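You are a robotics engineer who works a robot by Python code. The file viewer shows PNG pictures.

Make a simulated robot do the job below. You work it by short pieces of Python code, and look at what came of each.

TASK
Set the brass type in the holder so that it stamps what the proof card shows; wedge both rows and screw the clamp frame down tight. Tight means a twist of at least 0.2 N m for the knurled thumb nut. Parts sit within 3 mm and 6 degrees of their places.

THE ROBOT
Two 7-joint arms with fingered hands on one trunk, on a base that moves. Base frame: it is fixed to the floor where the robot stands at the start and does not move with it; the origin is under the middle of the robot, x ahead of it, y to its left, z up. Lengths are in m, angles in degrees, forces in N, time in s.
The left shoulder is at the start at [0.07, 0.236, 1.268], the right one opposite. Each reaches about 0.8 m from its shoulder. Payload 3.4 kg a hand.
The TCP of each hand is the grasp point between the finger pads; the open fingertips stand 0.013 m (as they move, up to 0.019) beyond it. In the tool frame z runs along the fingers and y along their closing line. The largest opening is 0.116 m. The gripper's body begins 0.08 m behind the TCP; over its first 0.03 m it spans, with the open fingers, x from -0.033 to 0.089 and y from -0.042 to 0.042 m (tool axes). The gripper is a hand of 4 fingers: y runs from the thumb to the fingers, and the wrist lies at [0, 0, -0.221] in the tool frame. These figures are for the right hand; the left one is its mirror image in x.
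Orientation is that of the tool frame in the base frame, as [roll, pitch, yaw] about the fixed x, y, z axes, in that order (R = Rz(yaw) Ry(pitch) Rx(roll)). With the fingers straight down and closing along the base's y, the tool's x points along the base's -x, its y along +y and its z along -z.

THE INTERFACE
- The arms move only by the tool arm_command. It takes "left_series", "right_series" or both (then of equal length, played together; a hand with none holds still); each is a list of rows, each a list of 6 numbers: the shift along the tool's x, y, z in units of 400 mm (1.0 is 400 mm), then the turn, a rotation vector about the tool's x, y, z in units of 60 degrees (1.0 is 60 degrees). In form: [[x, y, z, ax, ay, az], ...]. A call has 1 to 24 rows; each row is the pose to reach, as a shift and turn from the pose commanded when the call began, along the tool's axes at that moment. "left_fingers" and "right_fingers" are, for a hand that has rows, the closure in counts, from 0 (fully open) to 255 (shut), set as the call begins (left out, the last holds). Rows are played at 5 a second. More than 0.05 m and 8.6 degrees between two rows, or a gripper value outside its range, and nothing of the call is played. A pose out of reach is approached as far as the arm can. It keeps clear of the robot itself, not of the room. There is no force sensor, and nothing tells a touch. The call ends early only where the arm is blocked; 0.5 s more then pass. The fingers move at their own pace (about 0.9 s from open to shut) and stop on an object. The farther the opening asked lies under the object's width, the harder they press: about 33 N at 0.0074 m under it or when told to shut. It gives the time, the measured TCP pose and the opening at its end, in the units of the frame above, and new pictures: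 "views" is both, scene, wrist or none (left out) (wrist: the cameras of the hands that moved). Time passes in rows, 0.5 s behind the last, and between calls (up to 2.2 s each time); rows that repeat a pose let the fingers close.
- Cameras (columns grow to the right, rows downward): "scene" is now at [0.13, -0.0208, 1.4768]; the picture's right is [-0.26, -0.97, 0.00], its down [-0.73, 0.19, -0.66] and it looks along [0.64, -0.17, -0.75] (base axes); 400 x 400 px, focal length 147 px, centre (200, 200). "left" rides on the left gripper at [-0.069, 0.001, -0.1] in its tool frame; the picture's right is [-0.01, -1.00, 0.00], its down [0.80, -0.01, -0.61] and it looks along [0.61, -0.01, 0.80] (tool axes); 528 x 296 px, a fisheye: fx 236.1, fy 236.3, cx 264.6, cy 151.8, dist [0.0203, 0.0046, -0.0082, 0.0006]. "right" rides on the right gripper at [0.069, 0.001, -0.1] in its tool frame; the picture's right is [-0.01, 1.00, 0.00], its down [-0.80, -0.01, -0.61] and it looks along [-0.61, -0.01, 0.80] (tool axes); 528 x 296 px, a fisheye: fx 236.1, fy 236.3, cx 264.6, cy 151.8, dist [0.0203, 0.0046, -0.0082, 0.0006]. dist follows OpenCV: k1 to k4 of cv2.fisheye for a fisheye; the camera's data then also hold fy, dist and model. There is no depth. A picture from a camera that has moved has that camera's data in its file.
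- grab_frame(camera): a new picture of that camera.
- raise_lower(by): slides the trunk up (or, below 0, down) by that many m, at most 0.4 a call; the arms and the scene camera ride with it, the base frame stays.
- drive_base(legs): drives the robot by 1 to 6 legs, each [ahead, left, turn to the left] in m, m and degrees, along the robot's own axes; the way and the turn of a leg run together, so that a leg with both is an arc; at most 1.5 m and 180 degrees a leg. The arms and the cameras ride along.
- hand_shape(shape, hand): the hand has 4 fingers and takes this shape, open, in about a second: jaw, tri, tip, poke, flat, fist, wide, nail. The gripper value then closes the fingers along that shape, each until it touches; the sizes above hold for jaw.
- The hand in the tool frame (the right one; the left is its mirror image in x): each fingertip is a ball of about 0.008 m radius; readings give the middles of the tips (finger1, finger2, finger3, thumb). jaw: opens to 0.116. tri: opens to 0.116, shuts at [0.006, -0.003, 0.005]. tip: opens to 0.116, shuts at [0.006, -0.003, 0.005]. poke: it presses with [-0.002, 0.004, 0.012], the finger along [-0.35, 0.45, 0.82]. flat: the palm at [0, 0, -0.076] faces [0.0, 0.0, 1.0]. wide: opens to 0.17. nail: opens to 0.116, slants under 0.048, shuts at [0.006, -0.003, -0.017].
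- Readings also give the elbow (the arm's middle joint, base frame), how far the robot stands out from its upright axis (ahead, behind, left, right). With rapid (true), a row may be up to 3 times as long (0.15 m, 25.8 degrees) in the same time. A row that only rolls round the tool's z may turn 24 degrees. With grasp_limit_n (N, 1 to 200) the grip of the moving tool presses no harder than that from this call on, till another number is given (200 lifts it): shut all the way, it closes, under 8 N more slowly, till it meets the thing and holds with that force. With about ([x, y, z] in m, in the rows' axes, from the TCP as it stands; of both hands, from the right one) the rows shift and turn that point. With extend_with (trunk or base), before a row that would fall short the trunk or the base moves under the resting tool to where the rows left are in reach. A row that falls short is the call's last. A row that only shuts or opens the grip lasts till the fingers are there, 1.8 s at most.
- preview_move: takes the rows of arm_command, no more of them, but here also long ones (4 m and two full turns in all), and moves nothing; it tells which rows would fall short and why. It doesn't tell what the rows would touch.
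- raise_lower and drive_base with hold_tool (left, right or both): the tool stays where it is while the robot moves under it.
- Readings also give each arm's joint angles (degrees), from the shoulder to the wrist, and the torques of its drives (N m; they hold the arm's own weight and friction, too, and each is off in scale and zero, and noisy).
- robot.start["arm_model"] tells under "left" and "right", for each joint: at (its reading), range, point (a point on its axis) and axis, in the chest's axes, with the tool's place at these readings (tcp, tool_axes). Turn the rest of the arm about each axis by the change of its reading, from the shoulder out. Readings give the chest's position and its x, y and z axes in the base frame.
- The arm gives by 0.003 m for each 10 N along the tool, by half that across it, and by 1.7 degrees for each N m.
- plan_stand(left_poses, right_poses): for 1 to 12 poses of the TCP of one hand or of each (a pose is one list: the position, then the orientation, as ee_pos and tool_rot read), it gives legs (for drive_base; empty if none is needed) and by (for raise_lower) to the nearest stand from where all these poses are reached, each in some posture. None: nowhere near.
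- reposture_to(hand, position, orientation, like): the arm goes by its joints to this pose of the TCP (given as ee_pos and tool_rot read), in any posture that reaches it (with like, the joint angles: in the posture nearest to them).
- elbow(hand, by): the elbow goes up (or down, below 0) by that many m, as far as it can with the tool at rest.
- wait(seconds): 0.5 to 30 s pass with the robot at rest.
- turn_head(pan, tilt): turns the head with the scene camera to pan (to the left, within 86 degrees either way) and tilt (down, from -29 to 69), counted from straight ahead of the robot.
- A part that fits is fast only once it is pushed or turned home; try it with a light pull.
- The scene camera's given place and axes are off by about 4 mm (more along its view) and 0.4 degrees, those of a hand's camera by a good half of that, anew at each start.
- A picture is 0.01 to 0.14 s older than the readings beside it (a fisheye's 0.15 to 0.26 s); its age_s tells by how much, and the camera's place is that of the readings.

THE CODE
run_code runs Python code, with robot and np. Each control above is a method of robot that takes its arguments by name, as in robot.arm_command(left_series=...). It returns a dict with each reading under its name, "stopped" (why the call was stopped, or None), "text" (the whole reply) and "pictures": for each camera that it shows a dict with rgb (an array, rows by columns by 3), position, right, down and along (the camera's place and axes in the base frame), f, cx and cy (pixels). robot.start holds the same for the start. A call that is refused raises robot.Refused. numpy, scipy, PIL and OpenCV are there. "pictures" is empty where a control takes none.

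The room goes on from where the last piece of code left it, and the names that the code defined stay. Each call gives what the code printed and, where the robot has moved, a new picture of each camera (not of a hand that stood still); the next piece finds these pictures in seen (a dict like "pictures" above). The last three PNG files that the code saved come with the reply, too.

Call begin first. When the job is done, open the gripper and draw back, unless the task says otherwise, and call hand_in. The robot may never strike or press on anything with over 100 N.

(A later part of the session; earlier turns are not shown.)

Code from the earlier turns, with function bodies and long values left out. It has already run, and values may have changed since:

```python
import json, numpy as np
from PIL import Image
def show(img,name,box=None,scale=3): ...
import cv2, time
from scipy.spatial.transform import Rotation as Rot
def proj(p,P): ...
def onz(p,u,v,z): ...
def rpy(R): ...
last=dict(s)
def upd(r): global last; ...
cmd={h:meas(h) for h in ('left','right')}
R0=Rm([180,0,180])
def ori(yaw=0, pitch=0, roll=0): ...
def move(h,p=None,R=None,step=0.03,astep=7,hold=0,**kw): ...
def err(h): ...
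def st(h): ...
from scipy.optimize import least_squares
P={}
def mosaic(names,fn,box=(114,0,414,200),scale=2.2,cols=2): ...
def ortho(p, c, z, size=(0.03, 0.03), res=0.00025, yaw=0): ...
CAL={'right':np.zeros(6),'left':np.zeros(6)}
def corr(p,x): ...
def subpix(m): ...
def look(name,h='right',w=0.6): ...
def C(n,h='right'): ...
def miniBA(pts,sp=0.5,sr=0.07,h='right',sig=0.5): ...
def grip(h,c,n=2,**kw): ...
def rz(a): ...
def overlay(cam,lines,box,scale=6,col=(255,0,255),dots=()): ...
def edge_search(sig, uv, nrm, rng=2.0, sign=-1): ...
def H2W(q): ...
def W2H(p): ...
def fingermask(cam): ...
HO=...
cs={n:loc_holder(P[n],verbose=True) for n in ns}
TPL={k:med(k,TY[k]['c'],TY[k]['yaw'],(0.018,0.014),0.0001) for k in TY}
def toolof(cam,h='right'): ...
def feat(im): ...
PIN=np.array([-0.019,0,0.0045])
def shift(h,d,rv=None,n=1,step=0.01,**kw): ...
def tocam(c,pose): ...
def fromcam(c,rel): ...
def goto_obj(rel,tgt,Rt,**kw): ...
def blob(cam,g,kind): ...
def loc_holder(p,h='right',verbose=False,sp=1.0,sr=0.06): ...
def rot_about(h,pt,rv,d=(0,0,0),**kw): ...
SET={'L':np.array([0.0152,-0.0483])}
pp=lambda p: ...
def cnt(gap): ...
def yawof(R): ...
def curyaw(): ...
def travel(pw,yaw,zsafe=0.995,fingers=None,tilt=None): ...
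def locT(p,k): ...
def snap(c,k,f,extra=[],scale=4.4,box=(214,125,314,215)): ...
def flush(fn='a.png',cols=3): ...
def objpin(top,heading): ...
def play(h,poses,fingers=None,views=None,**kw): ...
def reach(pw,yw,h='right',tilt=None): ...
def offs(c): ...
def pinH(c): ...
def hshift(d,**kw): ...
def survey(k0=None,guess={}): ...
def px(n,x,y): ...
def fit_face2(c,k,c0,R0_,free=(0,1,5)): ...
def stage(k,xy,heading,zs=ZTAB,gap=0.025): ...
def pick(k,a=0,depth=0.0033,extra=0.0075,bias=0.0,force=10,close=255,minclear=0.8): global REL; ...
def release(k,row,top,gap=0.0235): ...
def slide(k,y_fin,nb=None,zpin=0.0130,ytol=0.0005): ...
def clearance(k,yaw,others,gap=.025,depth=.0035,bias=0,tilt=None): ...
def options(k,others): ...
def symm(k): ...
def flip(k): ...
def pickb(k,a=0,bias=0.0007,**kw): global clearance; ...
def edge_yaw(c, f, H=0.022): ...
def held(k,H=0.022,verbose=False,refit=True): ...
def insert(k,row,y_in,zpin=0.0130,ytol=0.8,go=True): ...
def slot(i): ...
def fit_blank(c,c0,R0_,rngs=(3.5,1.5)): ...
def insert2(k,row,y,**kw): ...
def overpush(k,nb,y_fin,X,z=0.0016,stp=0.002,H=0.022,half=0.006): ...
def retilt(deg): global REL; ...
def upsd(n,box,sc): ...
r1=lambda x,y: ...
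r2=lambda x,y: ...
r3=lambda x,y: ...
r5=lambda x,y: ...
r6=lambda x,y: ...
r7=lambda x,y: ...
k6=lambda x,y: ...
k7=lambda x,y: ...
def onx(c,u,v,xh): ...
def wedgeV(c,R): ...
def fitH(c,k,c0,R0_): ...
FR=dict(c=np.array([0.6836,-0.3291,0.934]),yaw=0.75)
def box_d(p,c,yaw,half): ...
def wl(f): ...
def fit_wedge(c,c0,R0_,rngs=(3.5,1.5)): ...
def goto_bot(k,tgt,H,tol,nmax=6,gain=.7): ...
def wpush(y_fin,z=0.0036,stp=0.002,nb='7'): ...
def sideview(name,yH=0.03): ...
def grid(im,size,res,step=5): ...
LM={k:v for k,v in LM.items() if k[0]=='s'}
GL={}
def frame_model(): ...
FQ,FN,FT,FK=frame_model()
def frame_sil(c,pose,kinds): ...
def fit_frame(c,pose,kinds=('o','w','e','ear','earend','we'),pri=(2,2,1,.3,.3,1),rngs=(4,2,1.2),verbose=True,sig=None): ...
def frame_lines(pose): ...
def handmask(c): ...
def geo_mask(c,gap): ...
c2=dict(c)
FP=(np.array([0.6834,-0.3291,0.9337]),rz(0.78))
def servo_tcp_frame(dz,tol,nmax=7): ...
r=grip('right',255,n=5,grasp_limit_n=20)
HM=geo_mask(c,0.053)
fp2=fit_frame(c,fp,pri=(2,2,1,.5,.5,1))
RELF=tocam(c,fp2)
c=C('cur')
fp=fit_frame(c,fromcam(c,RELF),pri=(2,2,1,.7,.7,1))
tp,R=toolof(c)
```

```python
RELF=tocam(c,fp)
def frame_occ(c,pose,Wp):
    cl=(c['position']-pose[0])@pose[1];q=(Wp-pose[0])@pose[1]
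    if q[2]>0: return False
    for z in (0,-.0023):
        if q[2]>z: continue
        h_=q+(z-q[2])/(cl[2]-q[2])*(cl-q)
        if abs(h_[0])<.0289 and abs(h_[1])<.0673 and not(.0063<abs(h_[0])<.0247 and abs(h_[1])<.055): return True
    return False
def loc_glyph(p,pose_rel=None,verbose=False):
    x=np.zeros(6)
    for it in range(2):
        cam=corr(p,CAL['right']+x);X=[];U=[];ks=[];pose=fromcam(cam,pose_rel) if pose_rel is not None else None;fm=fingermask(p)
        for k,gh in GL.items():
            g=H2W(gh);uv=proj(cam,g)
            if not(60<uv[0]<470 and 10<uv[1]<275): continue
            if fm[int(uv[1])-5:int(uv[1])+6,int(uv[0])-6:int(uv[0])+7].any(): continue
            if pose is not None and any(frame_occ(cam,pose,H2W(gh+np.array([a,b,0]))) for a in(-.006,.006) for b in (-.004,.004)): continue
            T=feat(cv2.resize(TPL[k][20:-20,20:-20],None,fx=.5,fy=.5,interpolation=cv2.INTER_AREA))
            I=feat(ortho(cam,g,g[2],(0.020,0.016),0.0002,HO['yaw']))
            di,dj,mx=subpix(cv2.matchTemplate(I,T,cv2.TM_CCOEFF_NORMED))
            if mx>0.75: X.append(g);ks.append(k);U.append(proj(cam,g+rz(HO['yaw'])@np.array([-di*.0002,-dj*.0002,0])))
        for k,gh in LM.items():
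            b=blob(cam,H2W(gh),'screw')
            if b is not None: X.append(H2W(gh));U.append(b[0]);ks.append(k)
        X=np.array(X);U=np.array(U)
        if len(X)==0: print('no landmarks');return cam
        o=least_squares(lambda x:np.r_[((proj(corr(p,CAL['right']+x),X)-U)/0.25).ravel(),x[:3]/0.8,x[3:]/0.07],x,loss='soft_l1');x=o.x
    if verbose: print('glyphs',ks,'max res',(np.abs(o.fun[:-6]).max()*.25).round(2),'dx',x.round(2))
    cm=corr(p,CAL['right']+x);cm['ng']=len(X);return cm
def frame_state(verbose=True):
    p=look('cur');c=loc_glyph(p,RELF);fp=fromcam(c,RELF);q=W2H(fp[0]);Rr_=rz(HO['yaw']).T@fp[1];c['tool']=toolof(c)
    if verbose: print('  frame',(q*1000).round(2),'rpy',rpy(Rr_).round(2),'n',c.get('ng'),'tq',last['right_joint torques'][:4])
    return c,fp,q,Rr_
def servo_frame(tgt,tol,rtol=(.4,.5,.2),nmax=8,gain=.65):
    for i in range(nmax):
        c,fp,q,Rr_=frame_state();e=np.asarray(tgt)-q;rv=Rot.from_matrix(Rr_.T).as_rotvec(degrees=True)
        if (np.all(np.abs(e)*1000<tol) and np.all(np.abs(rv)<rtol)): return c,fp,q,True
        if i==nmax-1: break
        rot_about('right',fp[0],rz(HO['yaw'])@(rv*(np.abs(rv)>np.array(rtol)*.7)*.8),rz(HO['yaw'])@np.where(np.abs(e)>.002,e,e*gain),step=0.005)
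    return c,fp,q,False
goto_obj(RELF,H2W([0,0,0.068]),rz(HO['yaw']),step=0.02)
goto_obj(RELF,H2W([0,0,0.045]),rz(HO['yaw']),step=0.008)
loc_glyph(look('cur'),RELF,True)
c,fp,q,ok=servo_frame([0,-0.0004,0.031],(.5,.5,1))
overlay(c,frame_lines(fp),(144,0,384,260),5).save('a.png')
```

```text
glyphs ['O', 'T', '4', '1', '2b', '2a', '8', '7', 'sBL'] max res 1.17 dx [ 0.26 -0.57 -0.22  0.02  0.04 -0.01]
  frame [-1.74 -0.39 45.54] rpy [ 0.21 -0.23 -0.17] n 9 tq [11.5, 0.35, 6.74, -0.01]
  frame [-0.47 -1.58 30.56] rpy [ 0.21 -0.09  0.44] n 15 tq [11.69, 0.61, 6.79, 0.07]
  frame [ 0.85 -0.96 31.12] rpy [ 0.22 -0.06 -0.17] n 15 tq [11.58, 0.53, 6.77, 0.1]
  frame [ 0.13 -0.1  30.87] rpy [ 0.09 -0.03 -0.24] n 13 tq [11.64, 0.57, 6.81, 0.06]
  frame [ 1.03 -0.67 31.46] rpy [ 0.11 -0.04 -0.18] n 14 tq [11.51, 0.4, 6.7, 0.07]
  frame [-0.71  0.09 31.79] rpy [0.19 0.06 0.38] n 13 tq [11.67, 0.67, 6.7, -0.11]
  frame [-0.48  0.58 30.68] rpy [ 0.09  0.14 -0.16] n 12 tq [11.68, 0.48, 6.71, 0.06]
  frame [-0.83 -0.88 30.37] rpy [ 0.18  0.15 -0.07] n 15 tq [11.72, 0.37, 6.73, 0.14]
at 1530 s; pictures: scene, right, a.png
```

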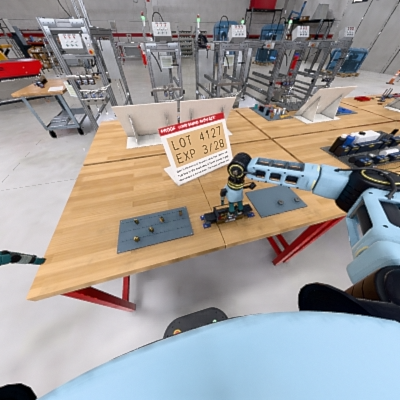

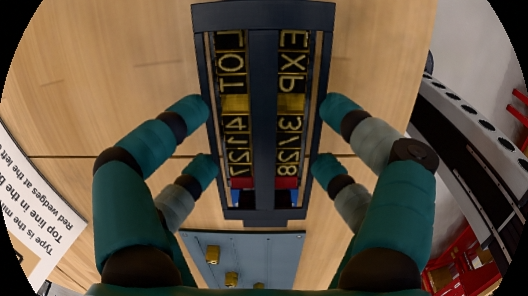

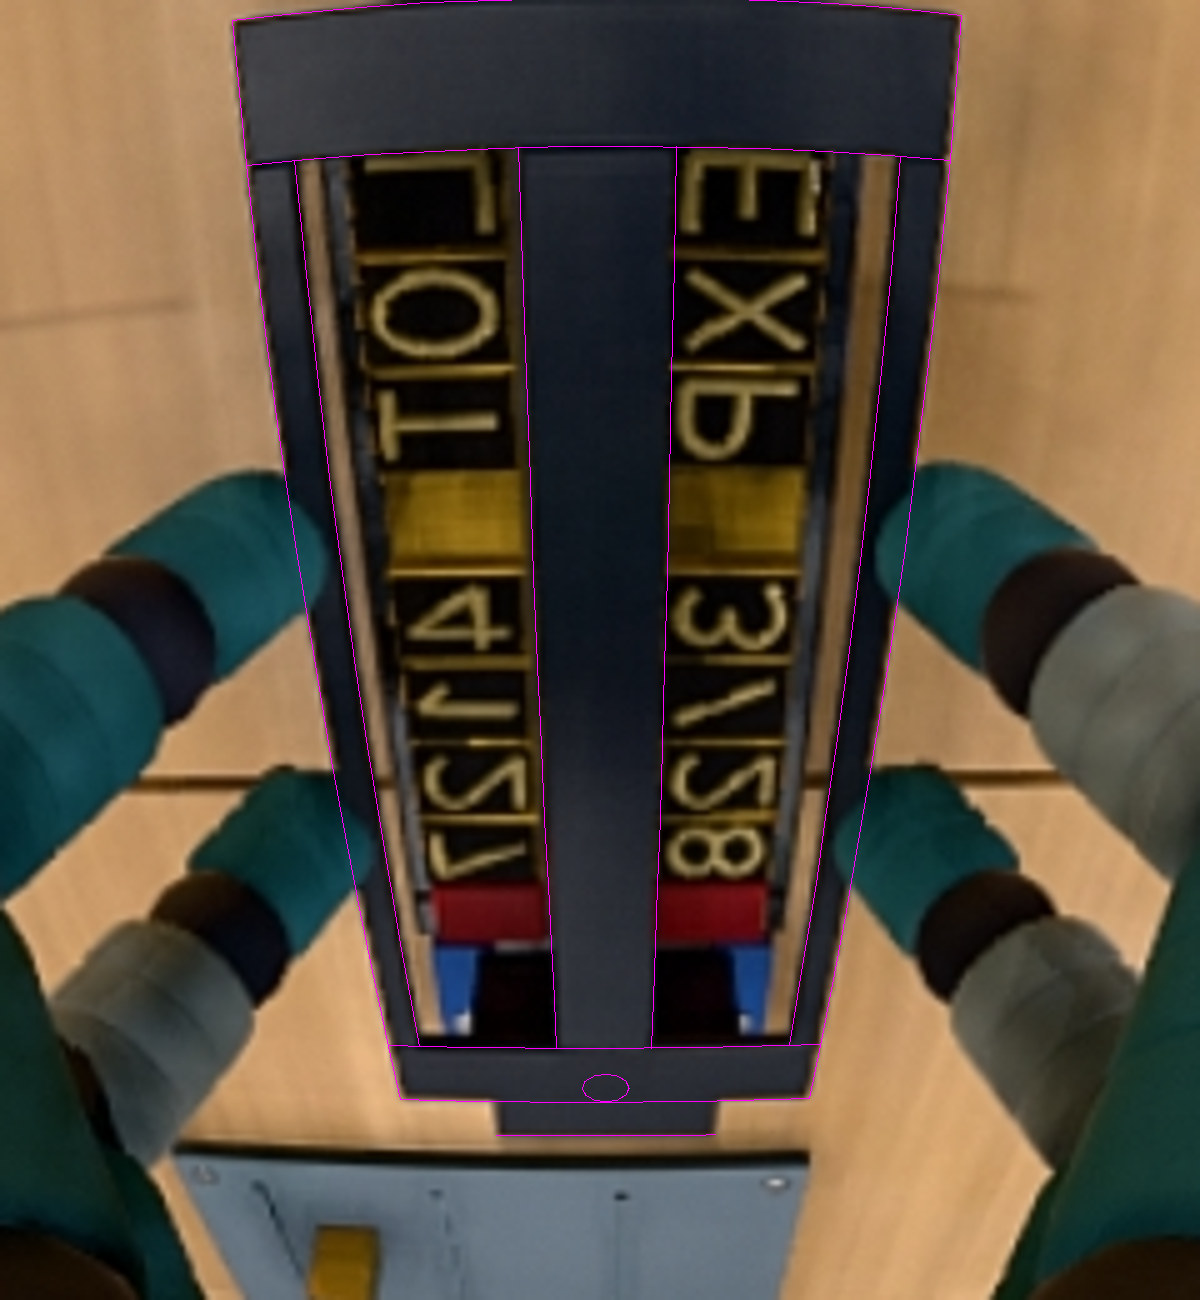

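```python
c,fp,q,ok=servo_frame([0,-0.0002,0.029],(.6,.45,1),rtol=(.5,.5,.35),gain=.5)
T0=np.array(last['right_joint torques'])
def lower_frame(zend,stp=0.002,y0=-0.0003):
    c,fp,q,Rr_=frame_state(False)
    for i in range(14):
        if q[2]<zend+0.0005: return c,fp,q,True
        e=np.array([0,y0])-q[:2];yw=yawof(Rr_)
        rot_about('right',fp[0],[0,0,-yw*.6 if abs(yw)>.25 else 0],rz(HO['yaw'])@np.r_[np.where(np.abs(e)>.0003,e*.5,0),-min(stp,q[2]-zend)],step=0.002)
        c,fp,q,Rr_=frame_state();dt=np.array(last['right_joint torques'])-T0
        if dt[0]<-1.2: print('contact',dt);return c,fp,q,False
    return c,fp,q,False
c,fp,q,ok=lower_frame(0.0155)
overlay(c,frame_lines(fp),(144,0,384,260),5).save('a.png')
```

```text
frame [-0.81 -0.82 30.37] rpy [ 0.17  0.15 -0.08] n 15 tq [11.61, 0.5, 6.76, 0.03]
  frame [-0.37  0.28 29.06] rpy [ 0.13  0.09 -0.13] n 12 tq [11.69, 0.45, 6.72, 0.06]
  frame [ 0.16 -0.79 29.33] rpy [ 0.15  0.08 -0.12] n 15 tq [11.7, 0.66, 6.74, 0.14]
  frame [ 0.21 -0.74 29.27] rpy [ 0.16  0.08 -0.12] n 15 tq [11.21, 1.0, 6.71, 0.02]
  frame [ 0.43 -0.47 28.68] rpy [ 0.17  0.09 -0.12] n 14 tq [11.8, 0.47, 6.75, 0.09]
  frame [ 0.28 -1.21 27.33] rpy [ 0.12  0.08 -0.16] n 14 tq [11.67, 0.4, 6.72, 0.12]
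  frame [-0.52 -0.33 24.97] rpy [ 0.11  0.11 -0.16] n 14 tq [11.64, 0.62, 6.8, 0.09]
  frame [-0.2   0.42 23.59] rpy [ 0.08  0.07 -0.11] n 13 tq [11.81, 0.26, 6.97, 0.34]
  frame [ 0.73 -0.18 21.12] rpy [ 0.06  0.13 -0.14] n 14 tq [11.65, 0.84, 6.74, 0.09]
  frame [ 0.55 -0.66 18.76] rpy [ 0.16  0.08 -0.12] n 14 tq [11.79, 0.69, 6.72, 0.18]
  frame [ 0.07 -0.26 17.26] rpy [ 0.06  0.04 -0.15] n 14 tq [11.68, 0.76, 6.65, 0.1]
  frame [-0.12 -0.88 15.48] rpy [ 0.2   0.13 -0.17] n 14 tq [11.63, 0.46, 6.69, 0.22]
at 1546 s; pictures: scene, right, a.png
```

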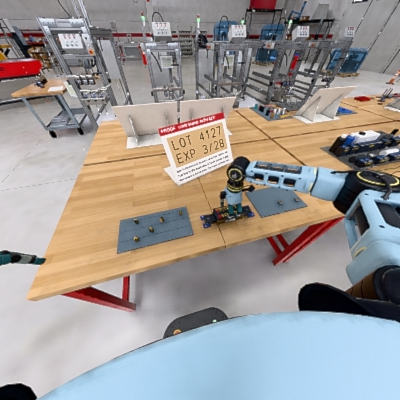

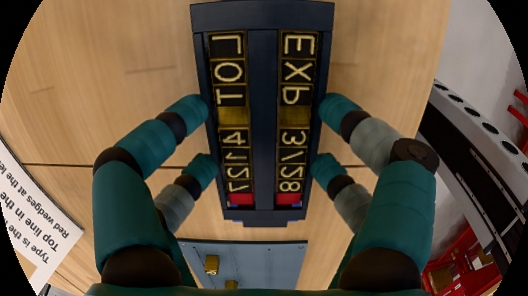

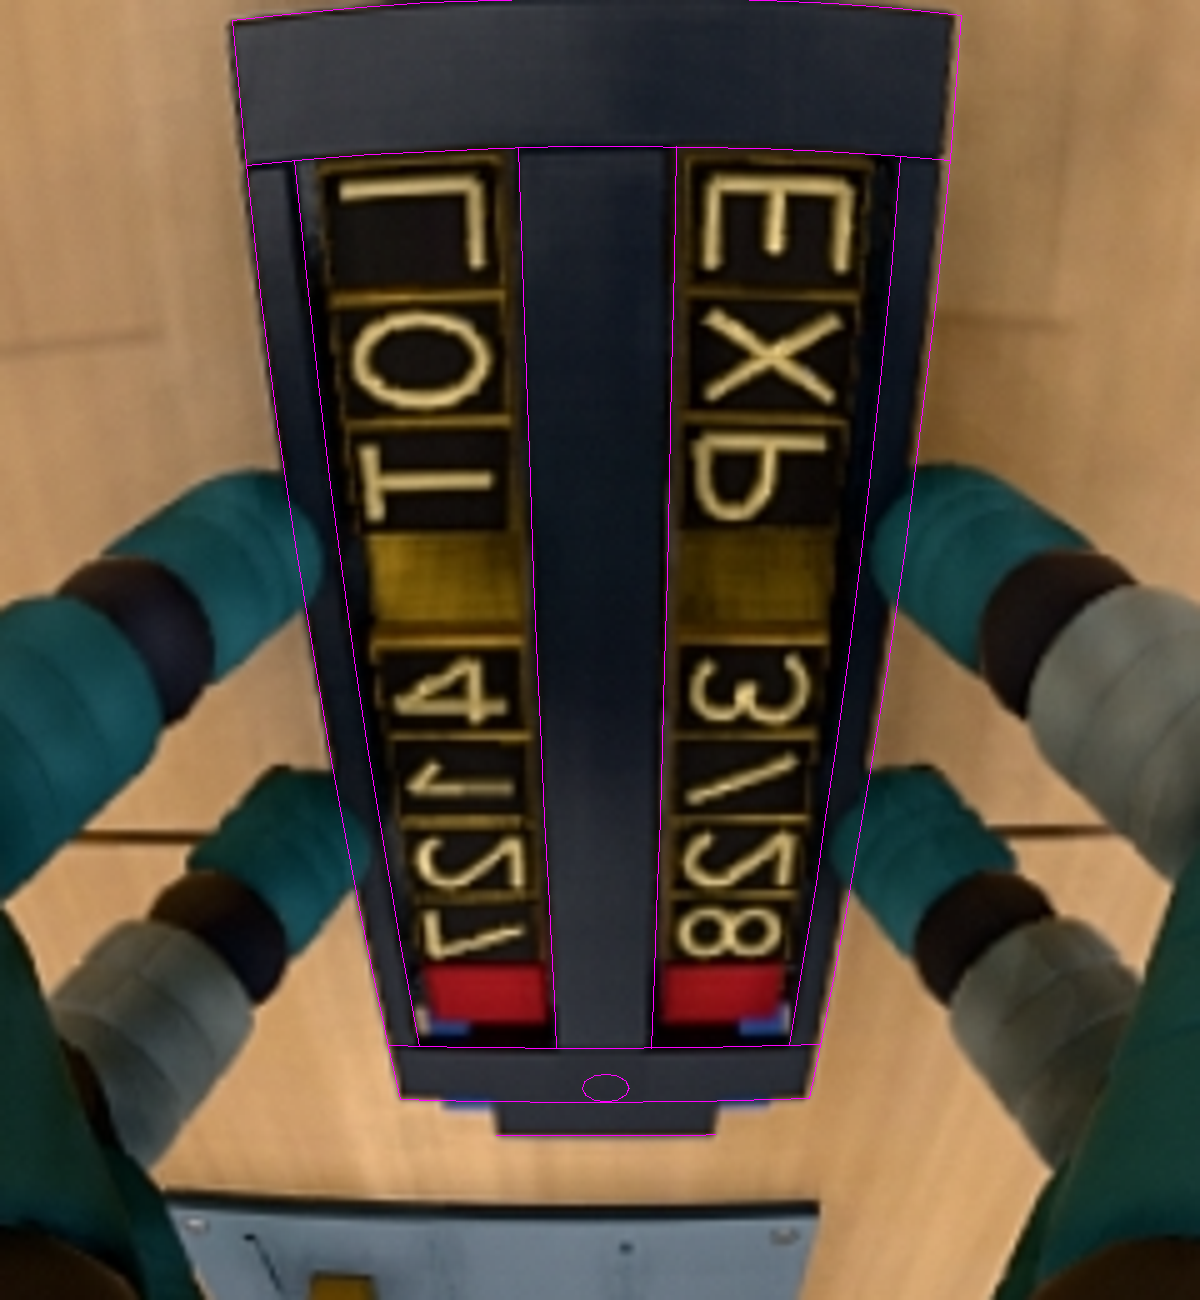

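```python
c,fp,q,ok=lower_frame(0.0125,stp=0.0015)
if ok: c,fp,q,ok=lower_frame(0.006)
overlay(c,frame_lines(fp),(144,0,384,260),5).save('a.png')
```

```text
frame [ 0.04 -0.24 14.29] rpy [ 0.05  0.12 -0.14] n 14 tq [11.74, 0.79, 6.65, 0.07]
  frame [ 0.25  0.19 12.67] rpy [ 0.15  0.11 -0.12] n 14 tq [11.76, 0.62, 6.8, 0.18]
  frame [-0.54  0.3  10.26] rpy [-0.02  0.12 -0.13] n 16 tq [11.55, 0.11, 6.78, 0.67]
  frame [-0.36  0.43  8.95] rpy [ 0.08  0.14 -0.15] n 16 tq [11.43, 0.06, 6.68, 0.68]
  frame [ 0.37 -0.55  6.21] rpy [ 0.14  0.17 -0.13] n 16 tq [11.68, 0.89, 6.65, 0.17]
at 1554 s; pictures: scene, right, a.png
```

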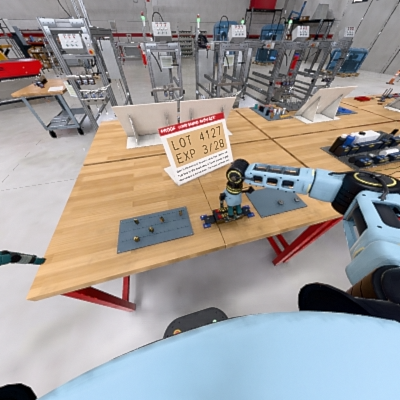

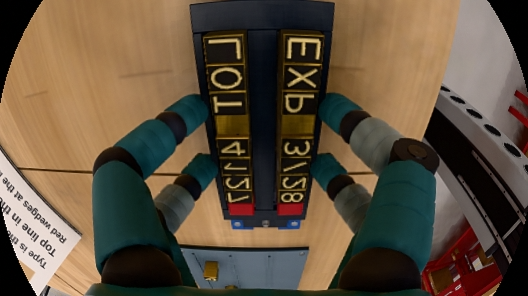

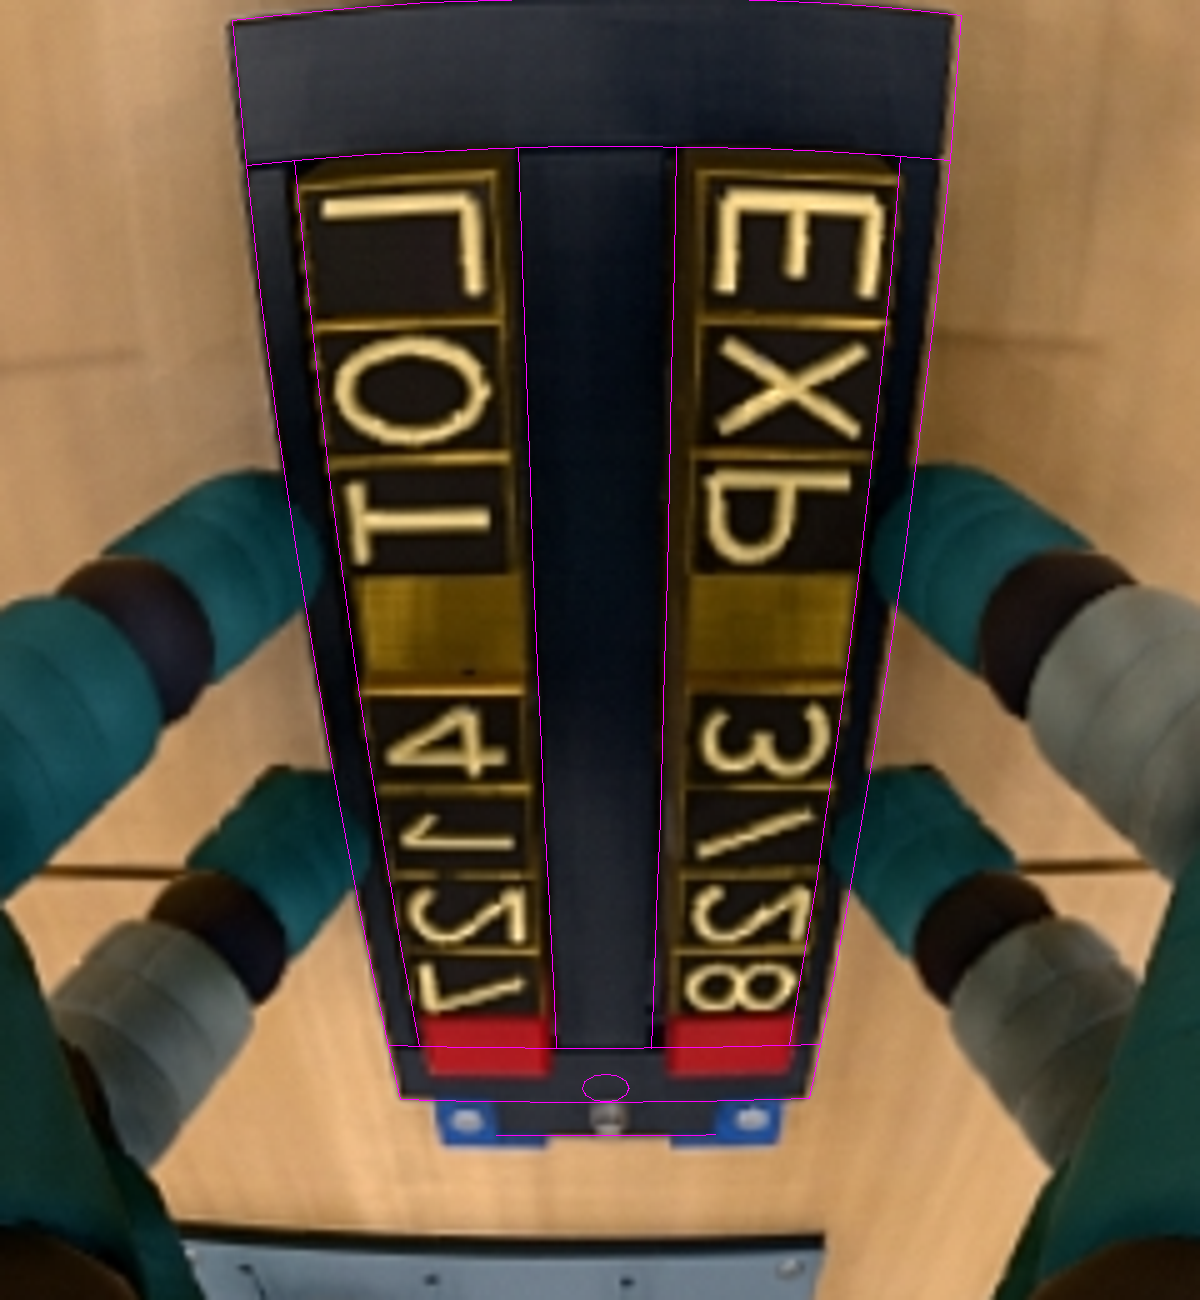

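```python
c,fp,q,ok=lower_frame(0.0043,stp=0.0015)
grip('right',cnt(0.075),n=3);shift('right',[0,0,0.06],step=0.012)
move('right',H2W([0,0,0.075]),ori(180,37),fingers=0);look('f4');c=loc_glyph(P['f4'],verbose=True)
HM=geo_mask(c,0.116);fp=fit_frame(c,(H2W([0,0,.004]),rz(HO['yaw'])),kinds=('o','e','ear','earend'),pri=(2,2,2,.5,.5,1));print(W2H(fp[0])*1000,rpy(rz(HO['yaw']).T@fp[1]))
a=overlay(c,[],(134,100,394,200),5)
move('right',H2W([-0.03,-0.03,0.09]),ori(90,0));move('right',H2W([-0.04,-0.08,0.075]),ori(10,-30));move('right',H2W([-0.045,-0.08,0.04]),ori(5,-38),step=0.015);look('s2');c2=loc_glyph(P['s2'],verbose=True)
u,v=proj(c2,H2W([0,-0.075,-0.012])).astype(int);b=overlay(c2,[],(u-81,v-45,u+81,v+45),8).rotate(180)
M=Image.new('RGB',(1300,1220));M.paste(a,(0,0));M.paste(b,(0,500));M.save('a.png')
move('right',H2W([-0.04,-0.08,0.09]),ori(20,-25))
```

```text
frame [ 0.16 -0.87  5.08] rpy [ 0.12  0.08 -0.15] n 16 tq [11.54, 0.66, 6.61, 0.09]
  frame [ 0.11 -0.49  4.69] rpy [ 0.12  0.02 -0.14] n 16 tq [10.86, 0.49, 6.07, 0.3]
glyphs ['L', 'E', 'X', 'O', 'T', 'P', '4', '3', '/', '1', '2b', '2a', '8', '7'] max res 0.32 dx [-0.81 -0.14  0.41  0.   -0.01  0.02]
frame fit [ 0.52  0.19  1.95  0.28 -0.16  0.02] {'ear': (20, -0.19), 'o': (130, 0.2), 'e': (28, -0.08), 'earend': (20, -0.59)}
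[0.5157 0.1865 5.9491] [ 0.2843 -0.1632  0.0167]
glyphs ['L', 'E', 'X', 'T', 'P', '4', 'sFL', 'sFR'] max res 0.42 dx [ 1.76 -1.2   0.84 -0.02 -0.02  0.  ]
at 1573 s; pictures: scene, right, a.png
```

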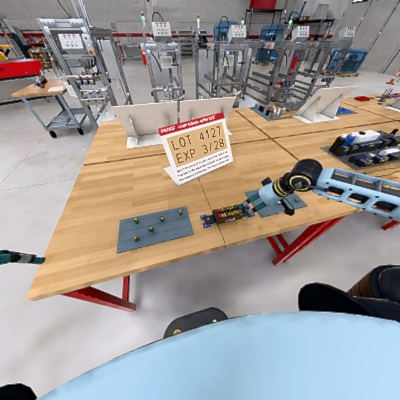

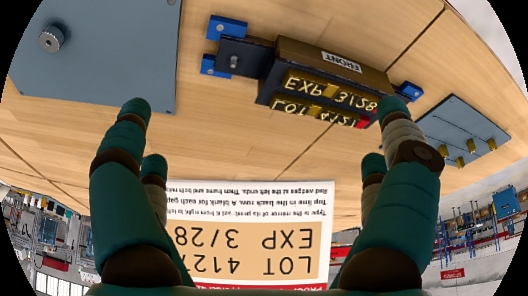

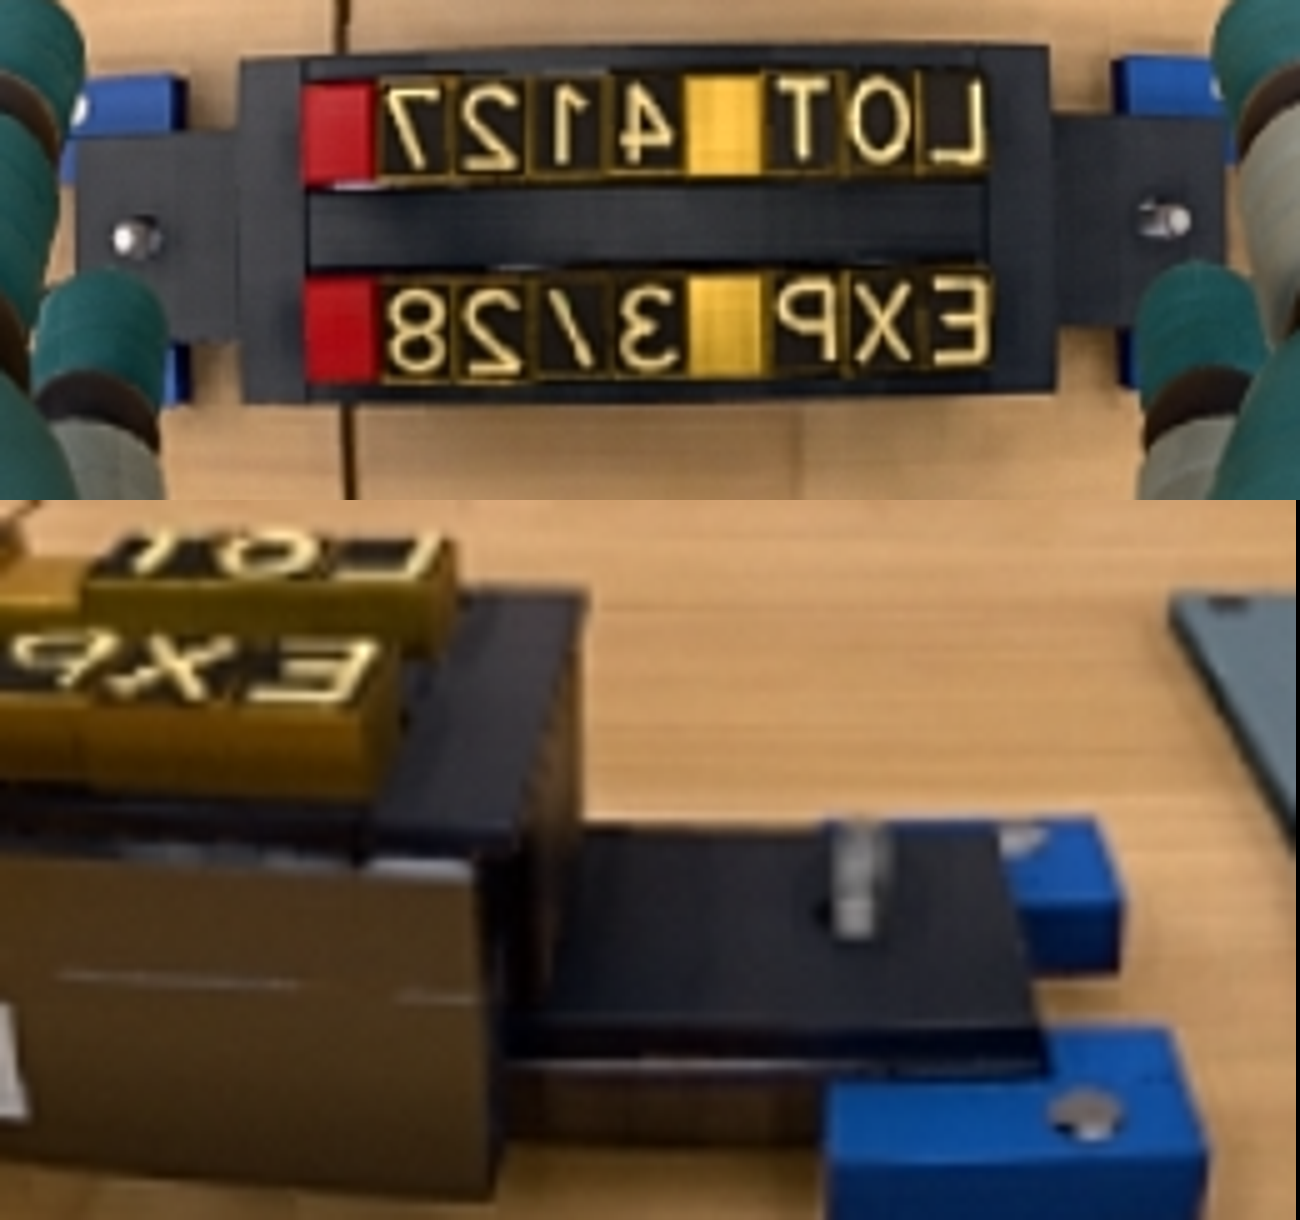

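```python
p=look('n0');show(p['rgb'],'a.png',scale=2)
s=robot.grab_frame(camera='scene');show(s['pictures']['scene']['rgb'],'b.png',scale=2.5)
print(last['text'])
print(robot.start['arm_model']['right'])
print(R0,PIN,CAL)
```

```text
clock: 1573.7
left_ee_pos: [0.5353, 0.4474, 1.1189]
left_tool_rot: [180.0, -10.5, -133.1]
left_finger_gap: 0.1161
left_shape: jaw
left_fingertips: [[-0.0188, 0.0658, 0.0049], [0.0191, 0.0661, 0.0055], [0.0188, -0.0659, 0.0058], [-0.0194, -0.0653, 0.0041]]
left_joint angles: [97.9, 103.8, -82.0, 130.5, -70.5, 103.2, 0.1]
left_joint torques: [2.65, -1.58, 4.57, -1.22, 0.16, 0.01, -0.02]
left_elbow: [0.3197, 0.6447, 1.2628]
right_ee_pos: [0.5239, -0.2579, 1.0242]
right_tool_rot: [179.7, 25.1, -173.0]
right_finger_gap: 0.116
right_shape: jaw
right_fingertips: [[0.0193, 0.0662, 0.005], [-0.0189, 0.0659, 0.005], [-0.0188, -0.0661, 0.0043], [0.0182, -0.0663, 0.0047]]
right_joint angles: [76.4, 92.5, -84.8, 127.3, -101.7, 58.7, 107.1]
right_joint torques: [4.78, 1.99, 5.68, -0.02, -0.16, -0.31, 0.01]
right_elbow: [0.1368, -0.3545, 1.2652]
trunk travel left (down, up): [-0.774, 0.166]
robot x, y, heading: [0.1741, 0.1657, -13.1]
stands out: [0.492, 0.263, 0.572, 0.575]
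chest position: [0.1748, 0.1614, 1.2656]
chest axes: [[0.9734, -0.2291, -0.0013], [0.2291, 0.9734, -0.0001], [0.0013, -0.0002, 1.0]]
head pan, tilt: [-14.9, 48.5]
{'at': [-9.35, 139.75, 36.08, 117.5, -38.14, 82.29, 134.85], 'range': [[-66.0, 170.0], [-23.0, 147.0], [-147.0, 147.0], [2.0, 144.0], [-164.0, 164.0], [-115.0, 115.0], [-172.0, 172.0]], 'point': [[0.0671, -0.1687, 0.0003], [0.0671, -0.2356, 0.0003], [0.0771, -0.2886, 0.0622], [0.1251, -0.3994, 0.2135], [0.2081, -0.3422, 0.2233], [0.3537, -0.1984, 0.1965], [0.354, -0.1983, 0.1415]], 'axis': [[0.0, -1.0, 0.0003], [-0.9871, 0.0001, 0.1602], [0.1223, -0.6459, 0.7536], [-0.4976, 0.617, 0.6096], [0.7053, 0.697, -0.1297], [-0.7032, 0.711, -0.0035], [0.0056, 0.0007, -1.0]], 'slides': [False, False, False, False, False, False, False], 'tcp': [0.3549, -0.1982, -0.0249], 'tool_axes': [[-1.0, 0.0028, -0.0056], [0.0028, 1.0, 0.0007], [0.0056, 0.0007, -1.0]]}
[[-1.  0.  0.]
 [ 0.  1.  0.]
 [ 0.  0. -1.]] [-0.019   0.      0.0045] {'right': array([ 1.3529, -2.6114,  3.6494, -0.2607, -0.1837, -0.1157]), 'left': array([0., 0., 0., 0., 0., 0.])}
at 1574 s; pictures: scene, a.png, b.png
```

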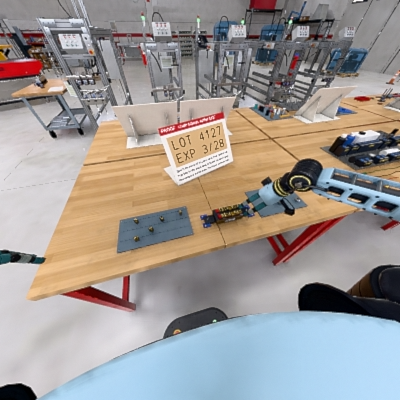

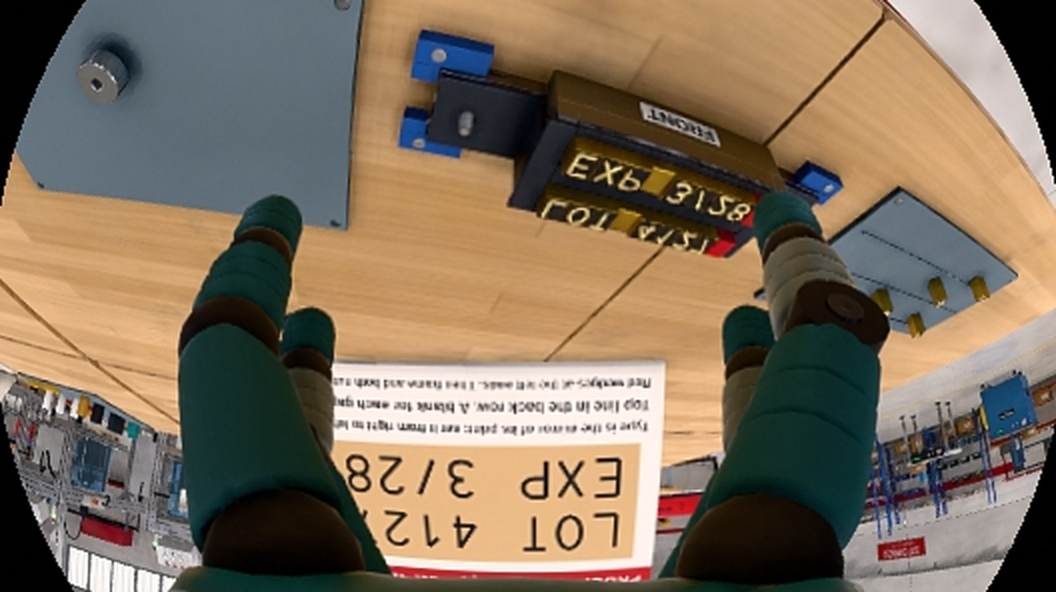

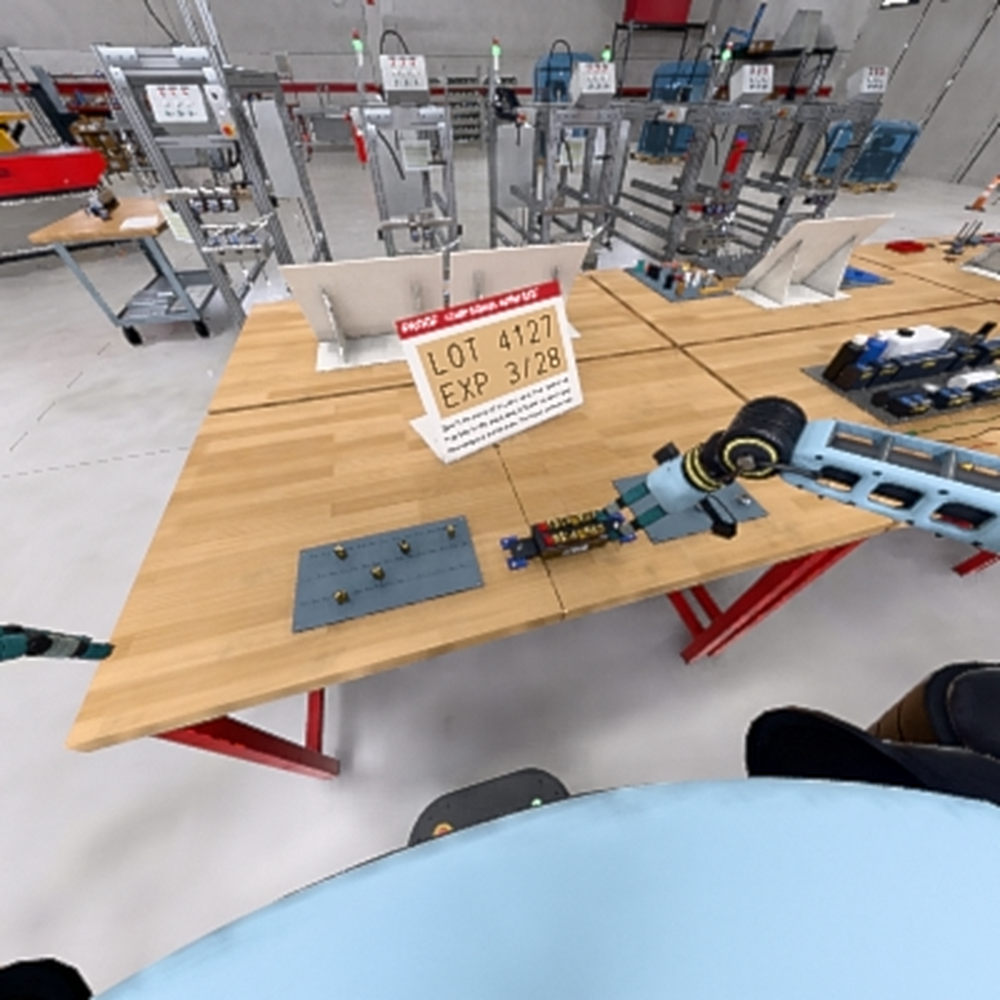

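```python
SR=H2W(np.array([0,-.096,-.005]));SL=H2W(np.array([0,.096,-.005]))
for nm,pt,yws in [('SR',SR,[30,90,150]),('SL',SL,[210,270,300,320]),('n1',[.6126,-.3307,.92],[0,90,270]),('n2',[.61,-.428,.92],[0,90,180,270])]:
    for yw in yws: print(nm,yw,reach(np.array(pt),yw,tilt=0))
travel(np.array([0.60,-0.36,0.975]),10,zsafe=1.02,tilt=-15);look('n1')
travel(np.array([0.6126,-0.375,0.975]),50,zsafe=0.97,tilt=-10);look('n2')
travel(np.array([0.6126,-0.42,0.975]),90,zsafe=0.97,tilt=0);look('n3')
travel(np.array([0.6126,-0.3307,0.965]),90,zsafe=0.97,tilt=0);look('n4')
mosaic(['n1','n2','n3','n4'],'a.png',box=(64,0,464,220),scale=2)
```

```text
SR 30 (0.0, 37.6, array([ 71.,  67., -86.,  97., -99.,  77.,  90.]))
SR 90 (0.0, 37.8, array([ 73.,  65., -87.,  91., -98.,  77.,  27.]))
SR 150 (0.0, 37.8, array([ 75.,  61., -89.,  87., -97.,  77., -33.]))
SL 210 (0.0, 38.2, array([ 81.,  35., -98.,  89., -97.,  77., -64.]))
SL 270 (0.0, 38.8, array([  82.,   35., -100.,   94.,  -97.,   76., -120.]))
SL 300 (0.0, 23.2, array([  84.,   36., -102.,   96.,  -97.,   75., -149.]))
SL 320 (0.01, 3.7, array([  85.,   37., -103.,   98.,  -96.,   74., -168.]))
n1 0 (0.0, 39.8, array([ 66.,  72., -80.,  71., -93.,  75.,  88.]))
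n1 90 (0.0, 39.3, array([ 69.,  67., -83.,  59., -91.,  76.,  -8.]))
n1 270 (13.89, 0.0, array([  84.,   70., -104.,   75.,  -90.,   69., -172.]))
n2 0 (0.0, 36.2, array([ 69.,  63., -82.,  38., -87.,  76.,  64.]))
n2 90 (6.5, 9.5, array([ 73.,  49., -88.,  11., -81.,  76., -39.]))
n2 180 (6.94, 9.5, array([  74.,   47.,  -92.,   11.,  -79.,   75., -127.]))
n2 270 (48.17, 0.0, array([  96.,   71., -123.,   68.,  -90.,   61., -172.]))
at 1585 s; pictures: scene, right, a.png
```

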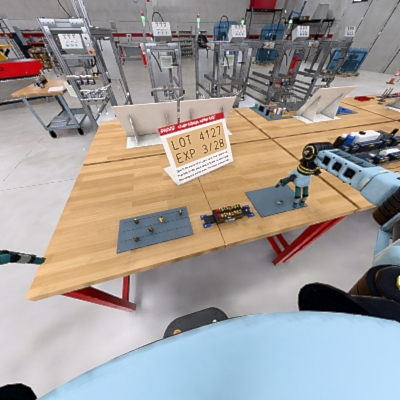

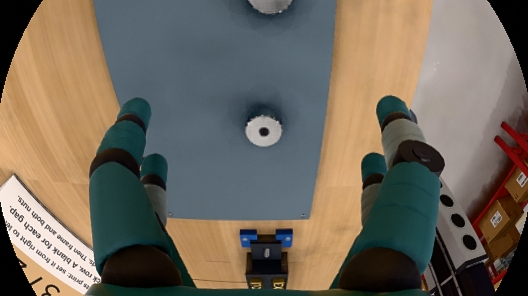

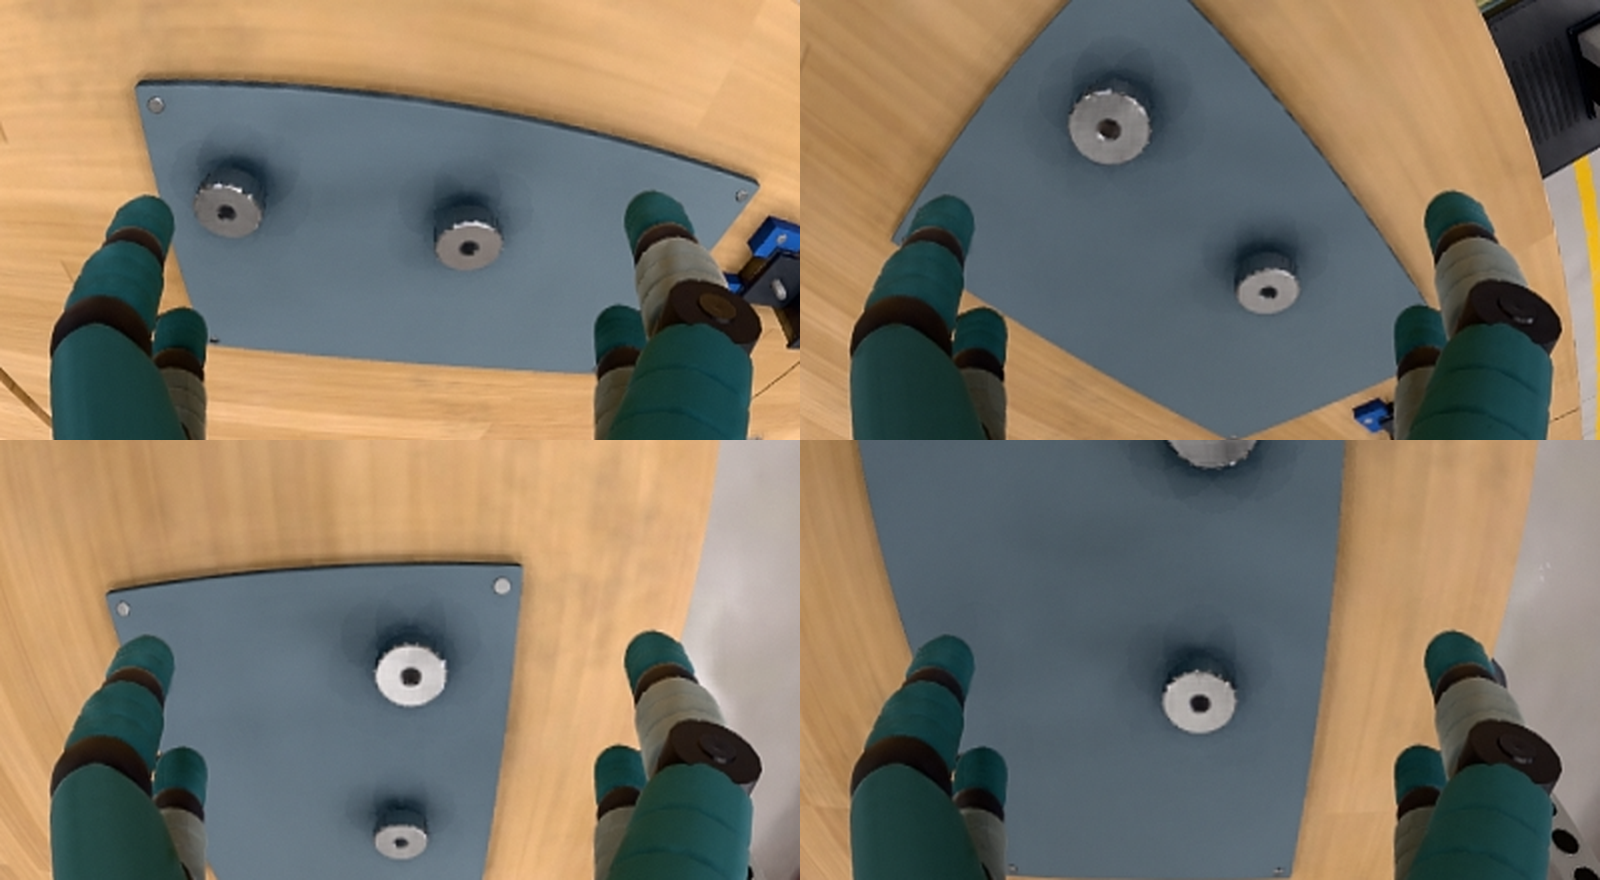

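```python
def nuthole(cam,g,it=3):
    g=np.array(g,float)
    for _ in range(it):
        im=ortho(cam,g,g[2],(0.016,0.016),0.0001).astype(float).mean(2)
        n=im.shape[0];yy,xx=np.mgrid[:n,:n]-(n-1)/2;r=np.hypot(xx,yy)*0.1
        ring=np.median(im[(r>5.5)&(r<7.8)]);lo=np.percentile(im[r<5],8)
        m=(im<(ring*0.6+lo*0.4))&(r<7.5)
        k,lab,stt,cen=cv2.connectedComponentsWithStats(m.astype(np.uint8))
        l=1+np.argmax(stt[1:,4]);cnts,_=cv2.findContours((lab==l).astype(np.uint8),cv2.RETR_EXTERNAL,cv2.CHAIN_APPROX_NONE)
        hull=cv2.convexHull(cnts[0]);M=cv2.moments(hull);dj,di=M['m10']/M['m00']-(n-1)/2,M['m01']/M['m00']-(n-1)/2
        g=g+np.array([-di*.0001,-dj*.0001,0])
    return g,2*np.sqrt(M['m00']/np.pi)*.1
def off(n,u,v,i): return (64+(u-800*(i%2))/2,(v-440*(i//2))/2)
ob={'A':[('n1',468,247,0),('n2',1268,292,1),('n3',401,842,2),('n4',1199,703,3)],'B':[('n1',226,212,0),('n2',1108,129,1),('n3',411,676,2)]}
pts={}
for k,v in ob.items():
    pts[k]=[]
    for n,u,vv,i in v:
        c=C(n);g,d=nuthole(c,onz(c,*off(n,u,vv,i),0.925));print(k,n,g,d);pts[k].append((n,*proj(c,g)))
csN,XN=miniBA(pts)
def circ(c,r,n=24,R=np.eye(3)):
    a=np.linspace(0,2*np.pi,n+1);q=c+np.stack([r*np.cos(a),r*np.sin(a),0*a],-1)@R.T
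    return list(zip(q[:-1],q[1:]))
ims=[]
for k,n in [('A','n1'),('A','n4'),('B','n1'),('B','n2')]:
    c=csN[n];X=XN[k];u,v=proj(c,X).astype(int)
    L=circ(X,.012)+circ(X,.003)+circ(X-[0,0,.010],.012)[::2]+circ(np.r_[X[:2],.907],.007)[::2]
    ims.append(overlay(c,L,(u-35,v-40,u+35,v+30),9))
M=Image.new('RGB',(1260,1260))
for i,im in enumerate(ims): M.paste(im,(630*(i%2),630*(i//2)))
M.save('a.png')
```

```text
A n1 [ 0.6128 -0.331   0.925 ] 7.659691783707507
A n2 [ 0.6127 -0.3319  0.925 ] 7.0562052405573175
A n3 [ 0.6123 -0.3314  0.925 ] 7.013673061302687
A n4 [ 0.6133 -0.3304  0.925 ] 7.4494392780451655
B n1 [ 0.6078 -0.4227  0.925 ] 7.366077870813543
B n2 [ 0.6079 -0.4235  0.925 ] 7.289626355275146
B n3 [ 0.6075 -0.4235  0.925 ] 7.72507200366036
A [ 0.613  -0.3308  0.9246] res 0.24
B [ 0.6081 -0.423   0.9245] res 0.11
[[-0.01 -0.07 -0.08  0.   -0.    0.  ]
 [ 0.19  0.23  0.01 -0.01  0.01  0.  ]
 [-0.43  0.07  0.02 -0.   -0.02  0.  ]
 [ 0.19 -0.39 -0.02  0.02  0.01  0.  ]]
at 1585 s; pictures: a.png
```

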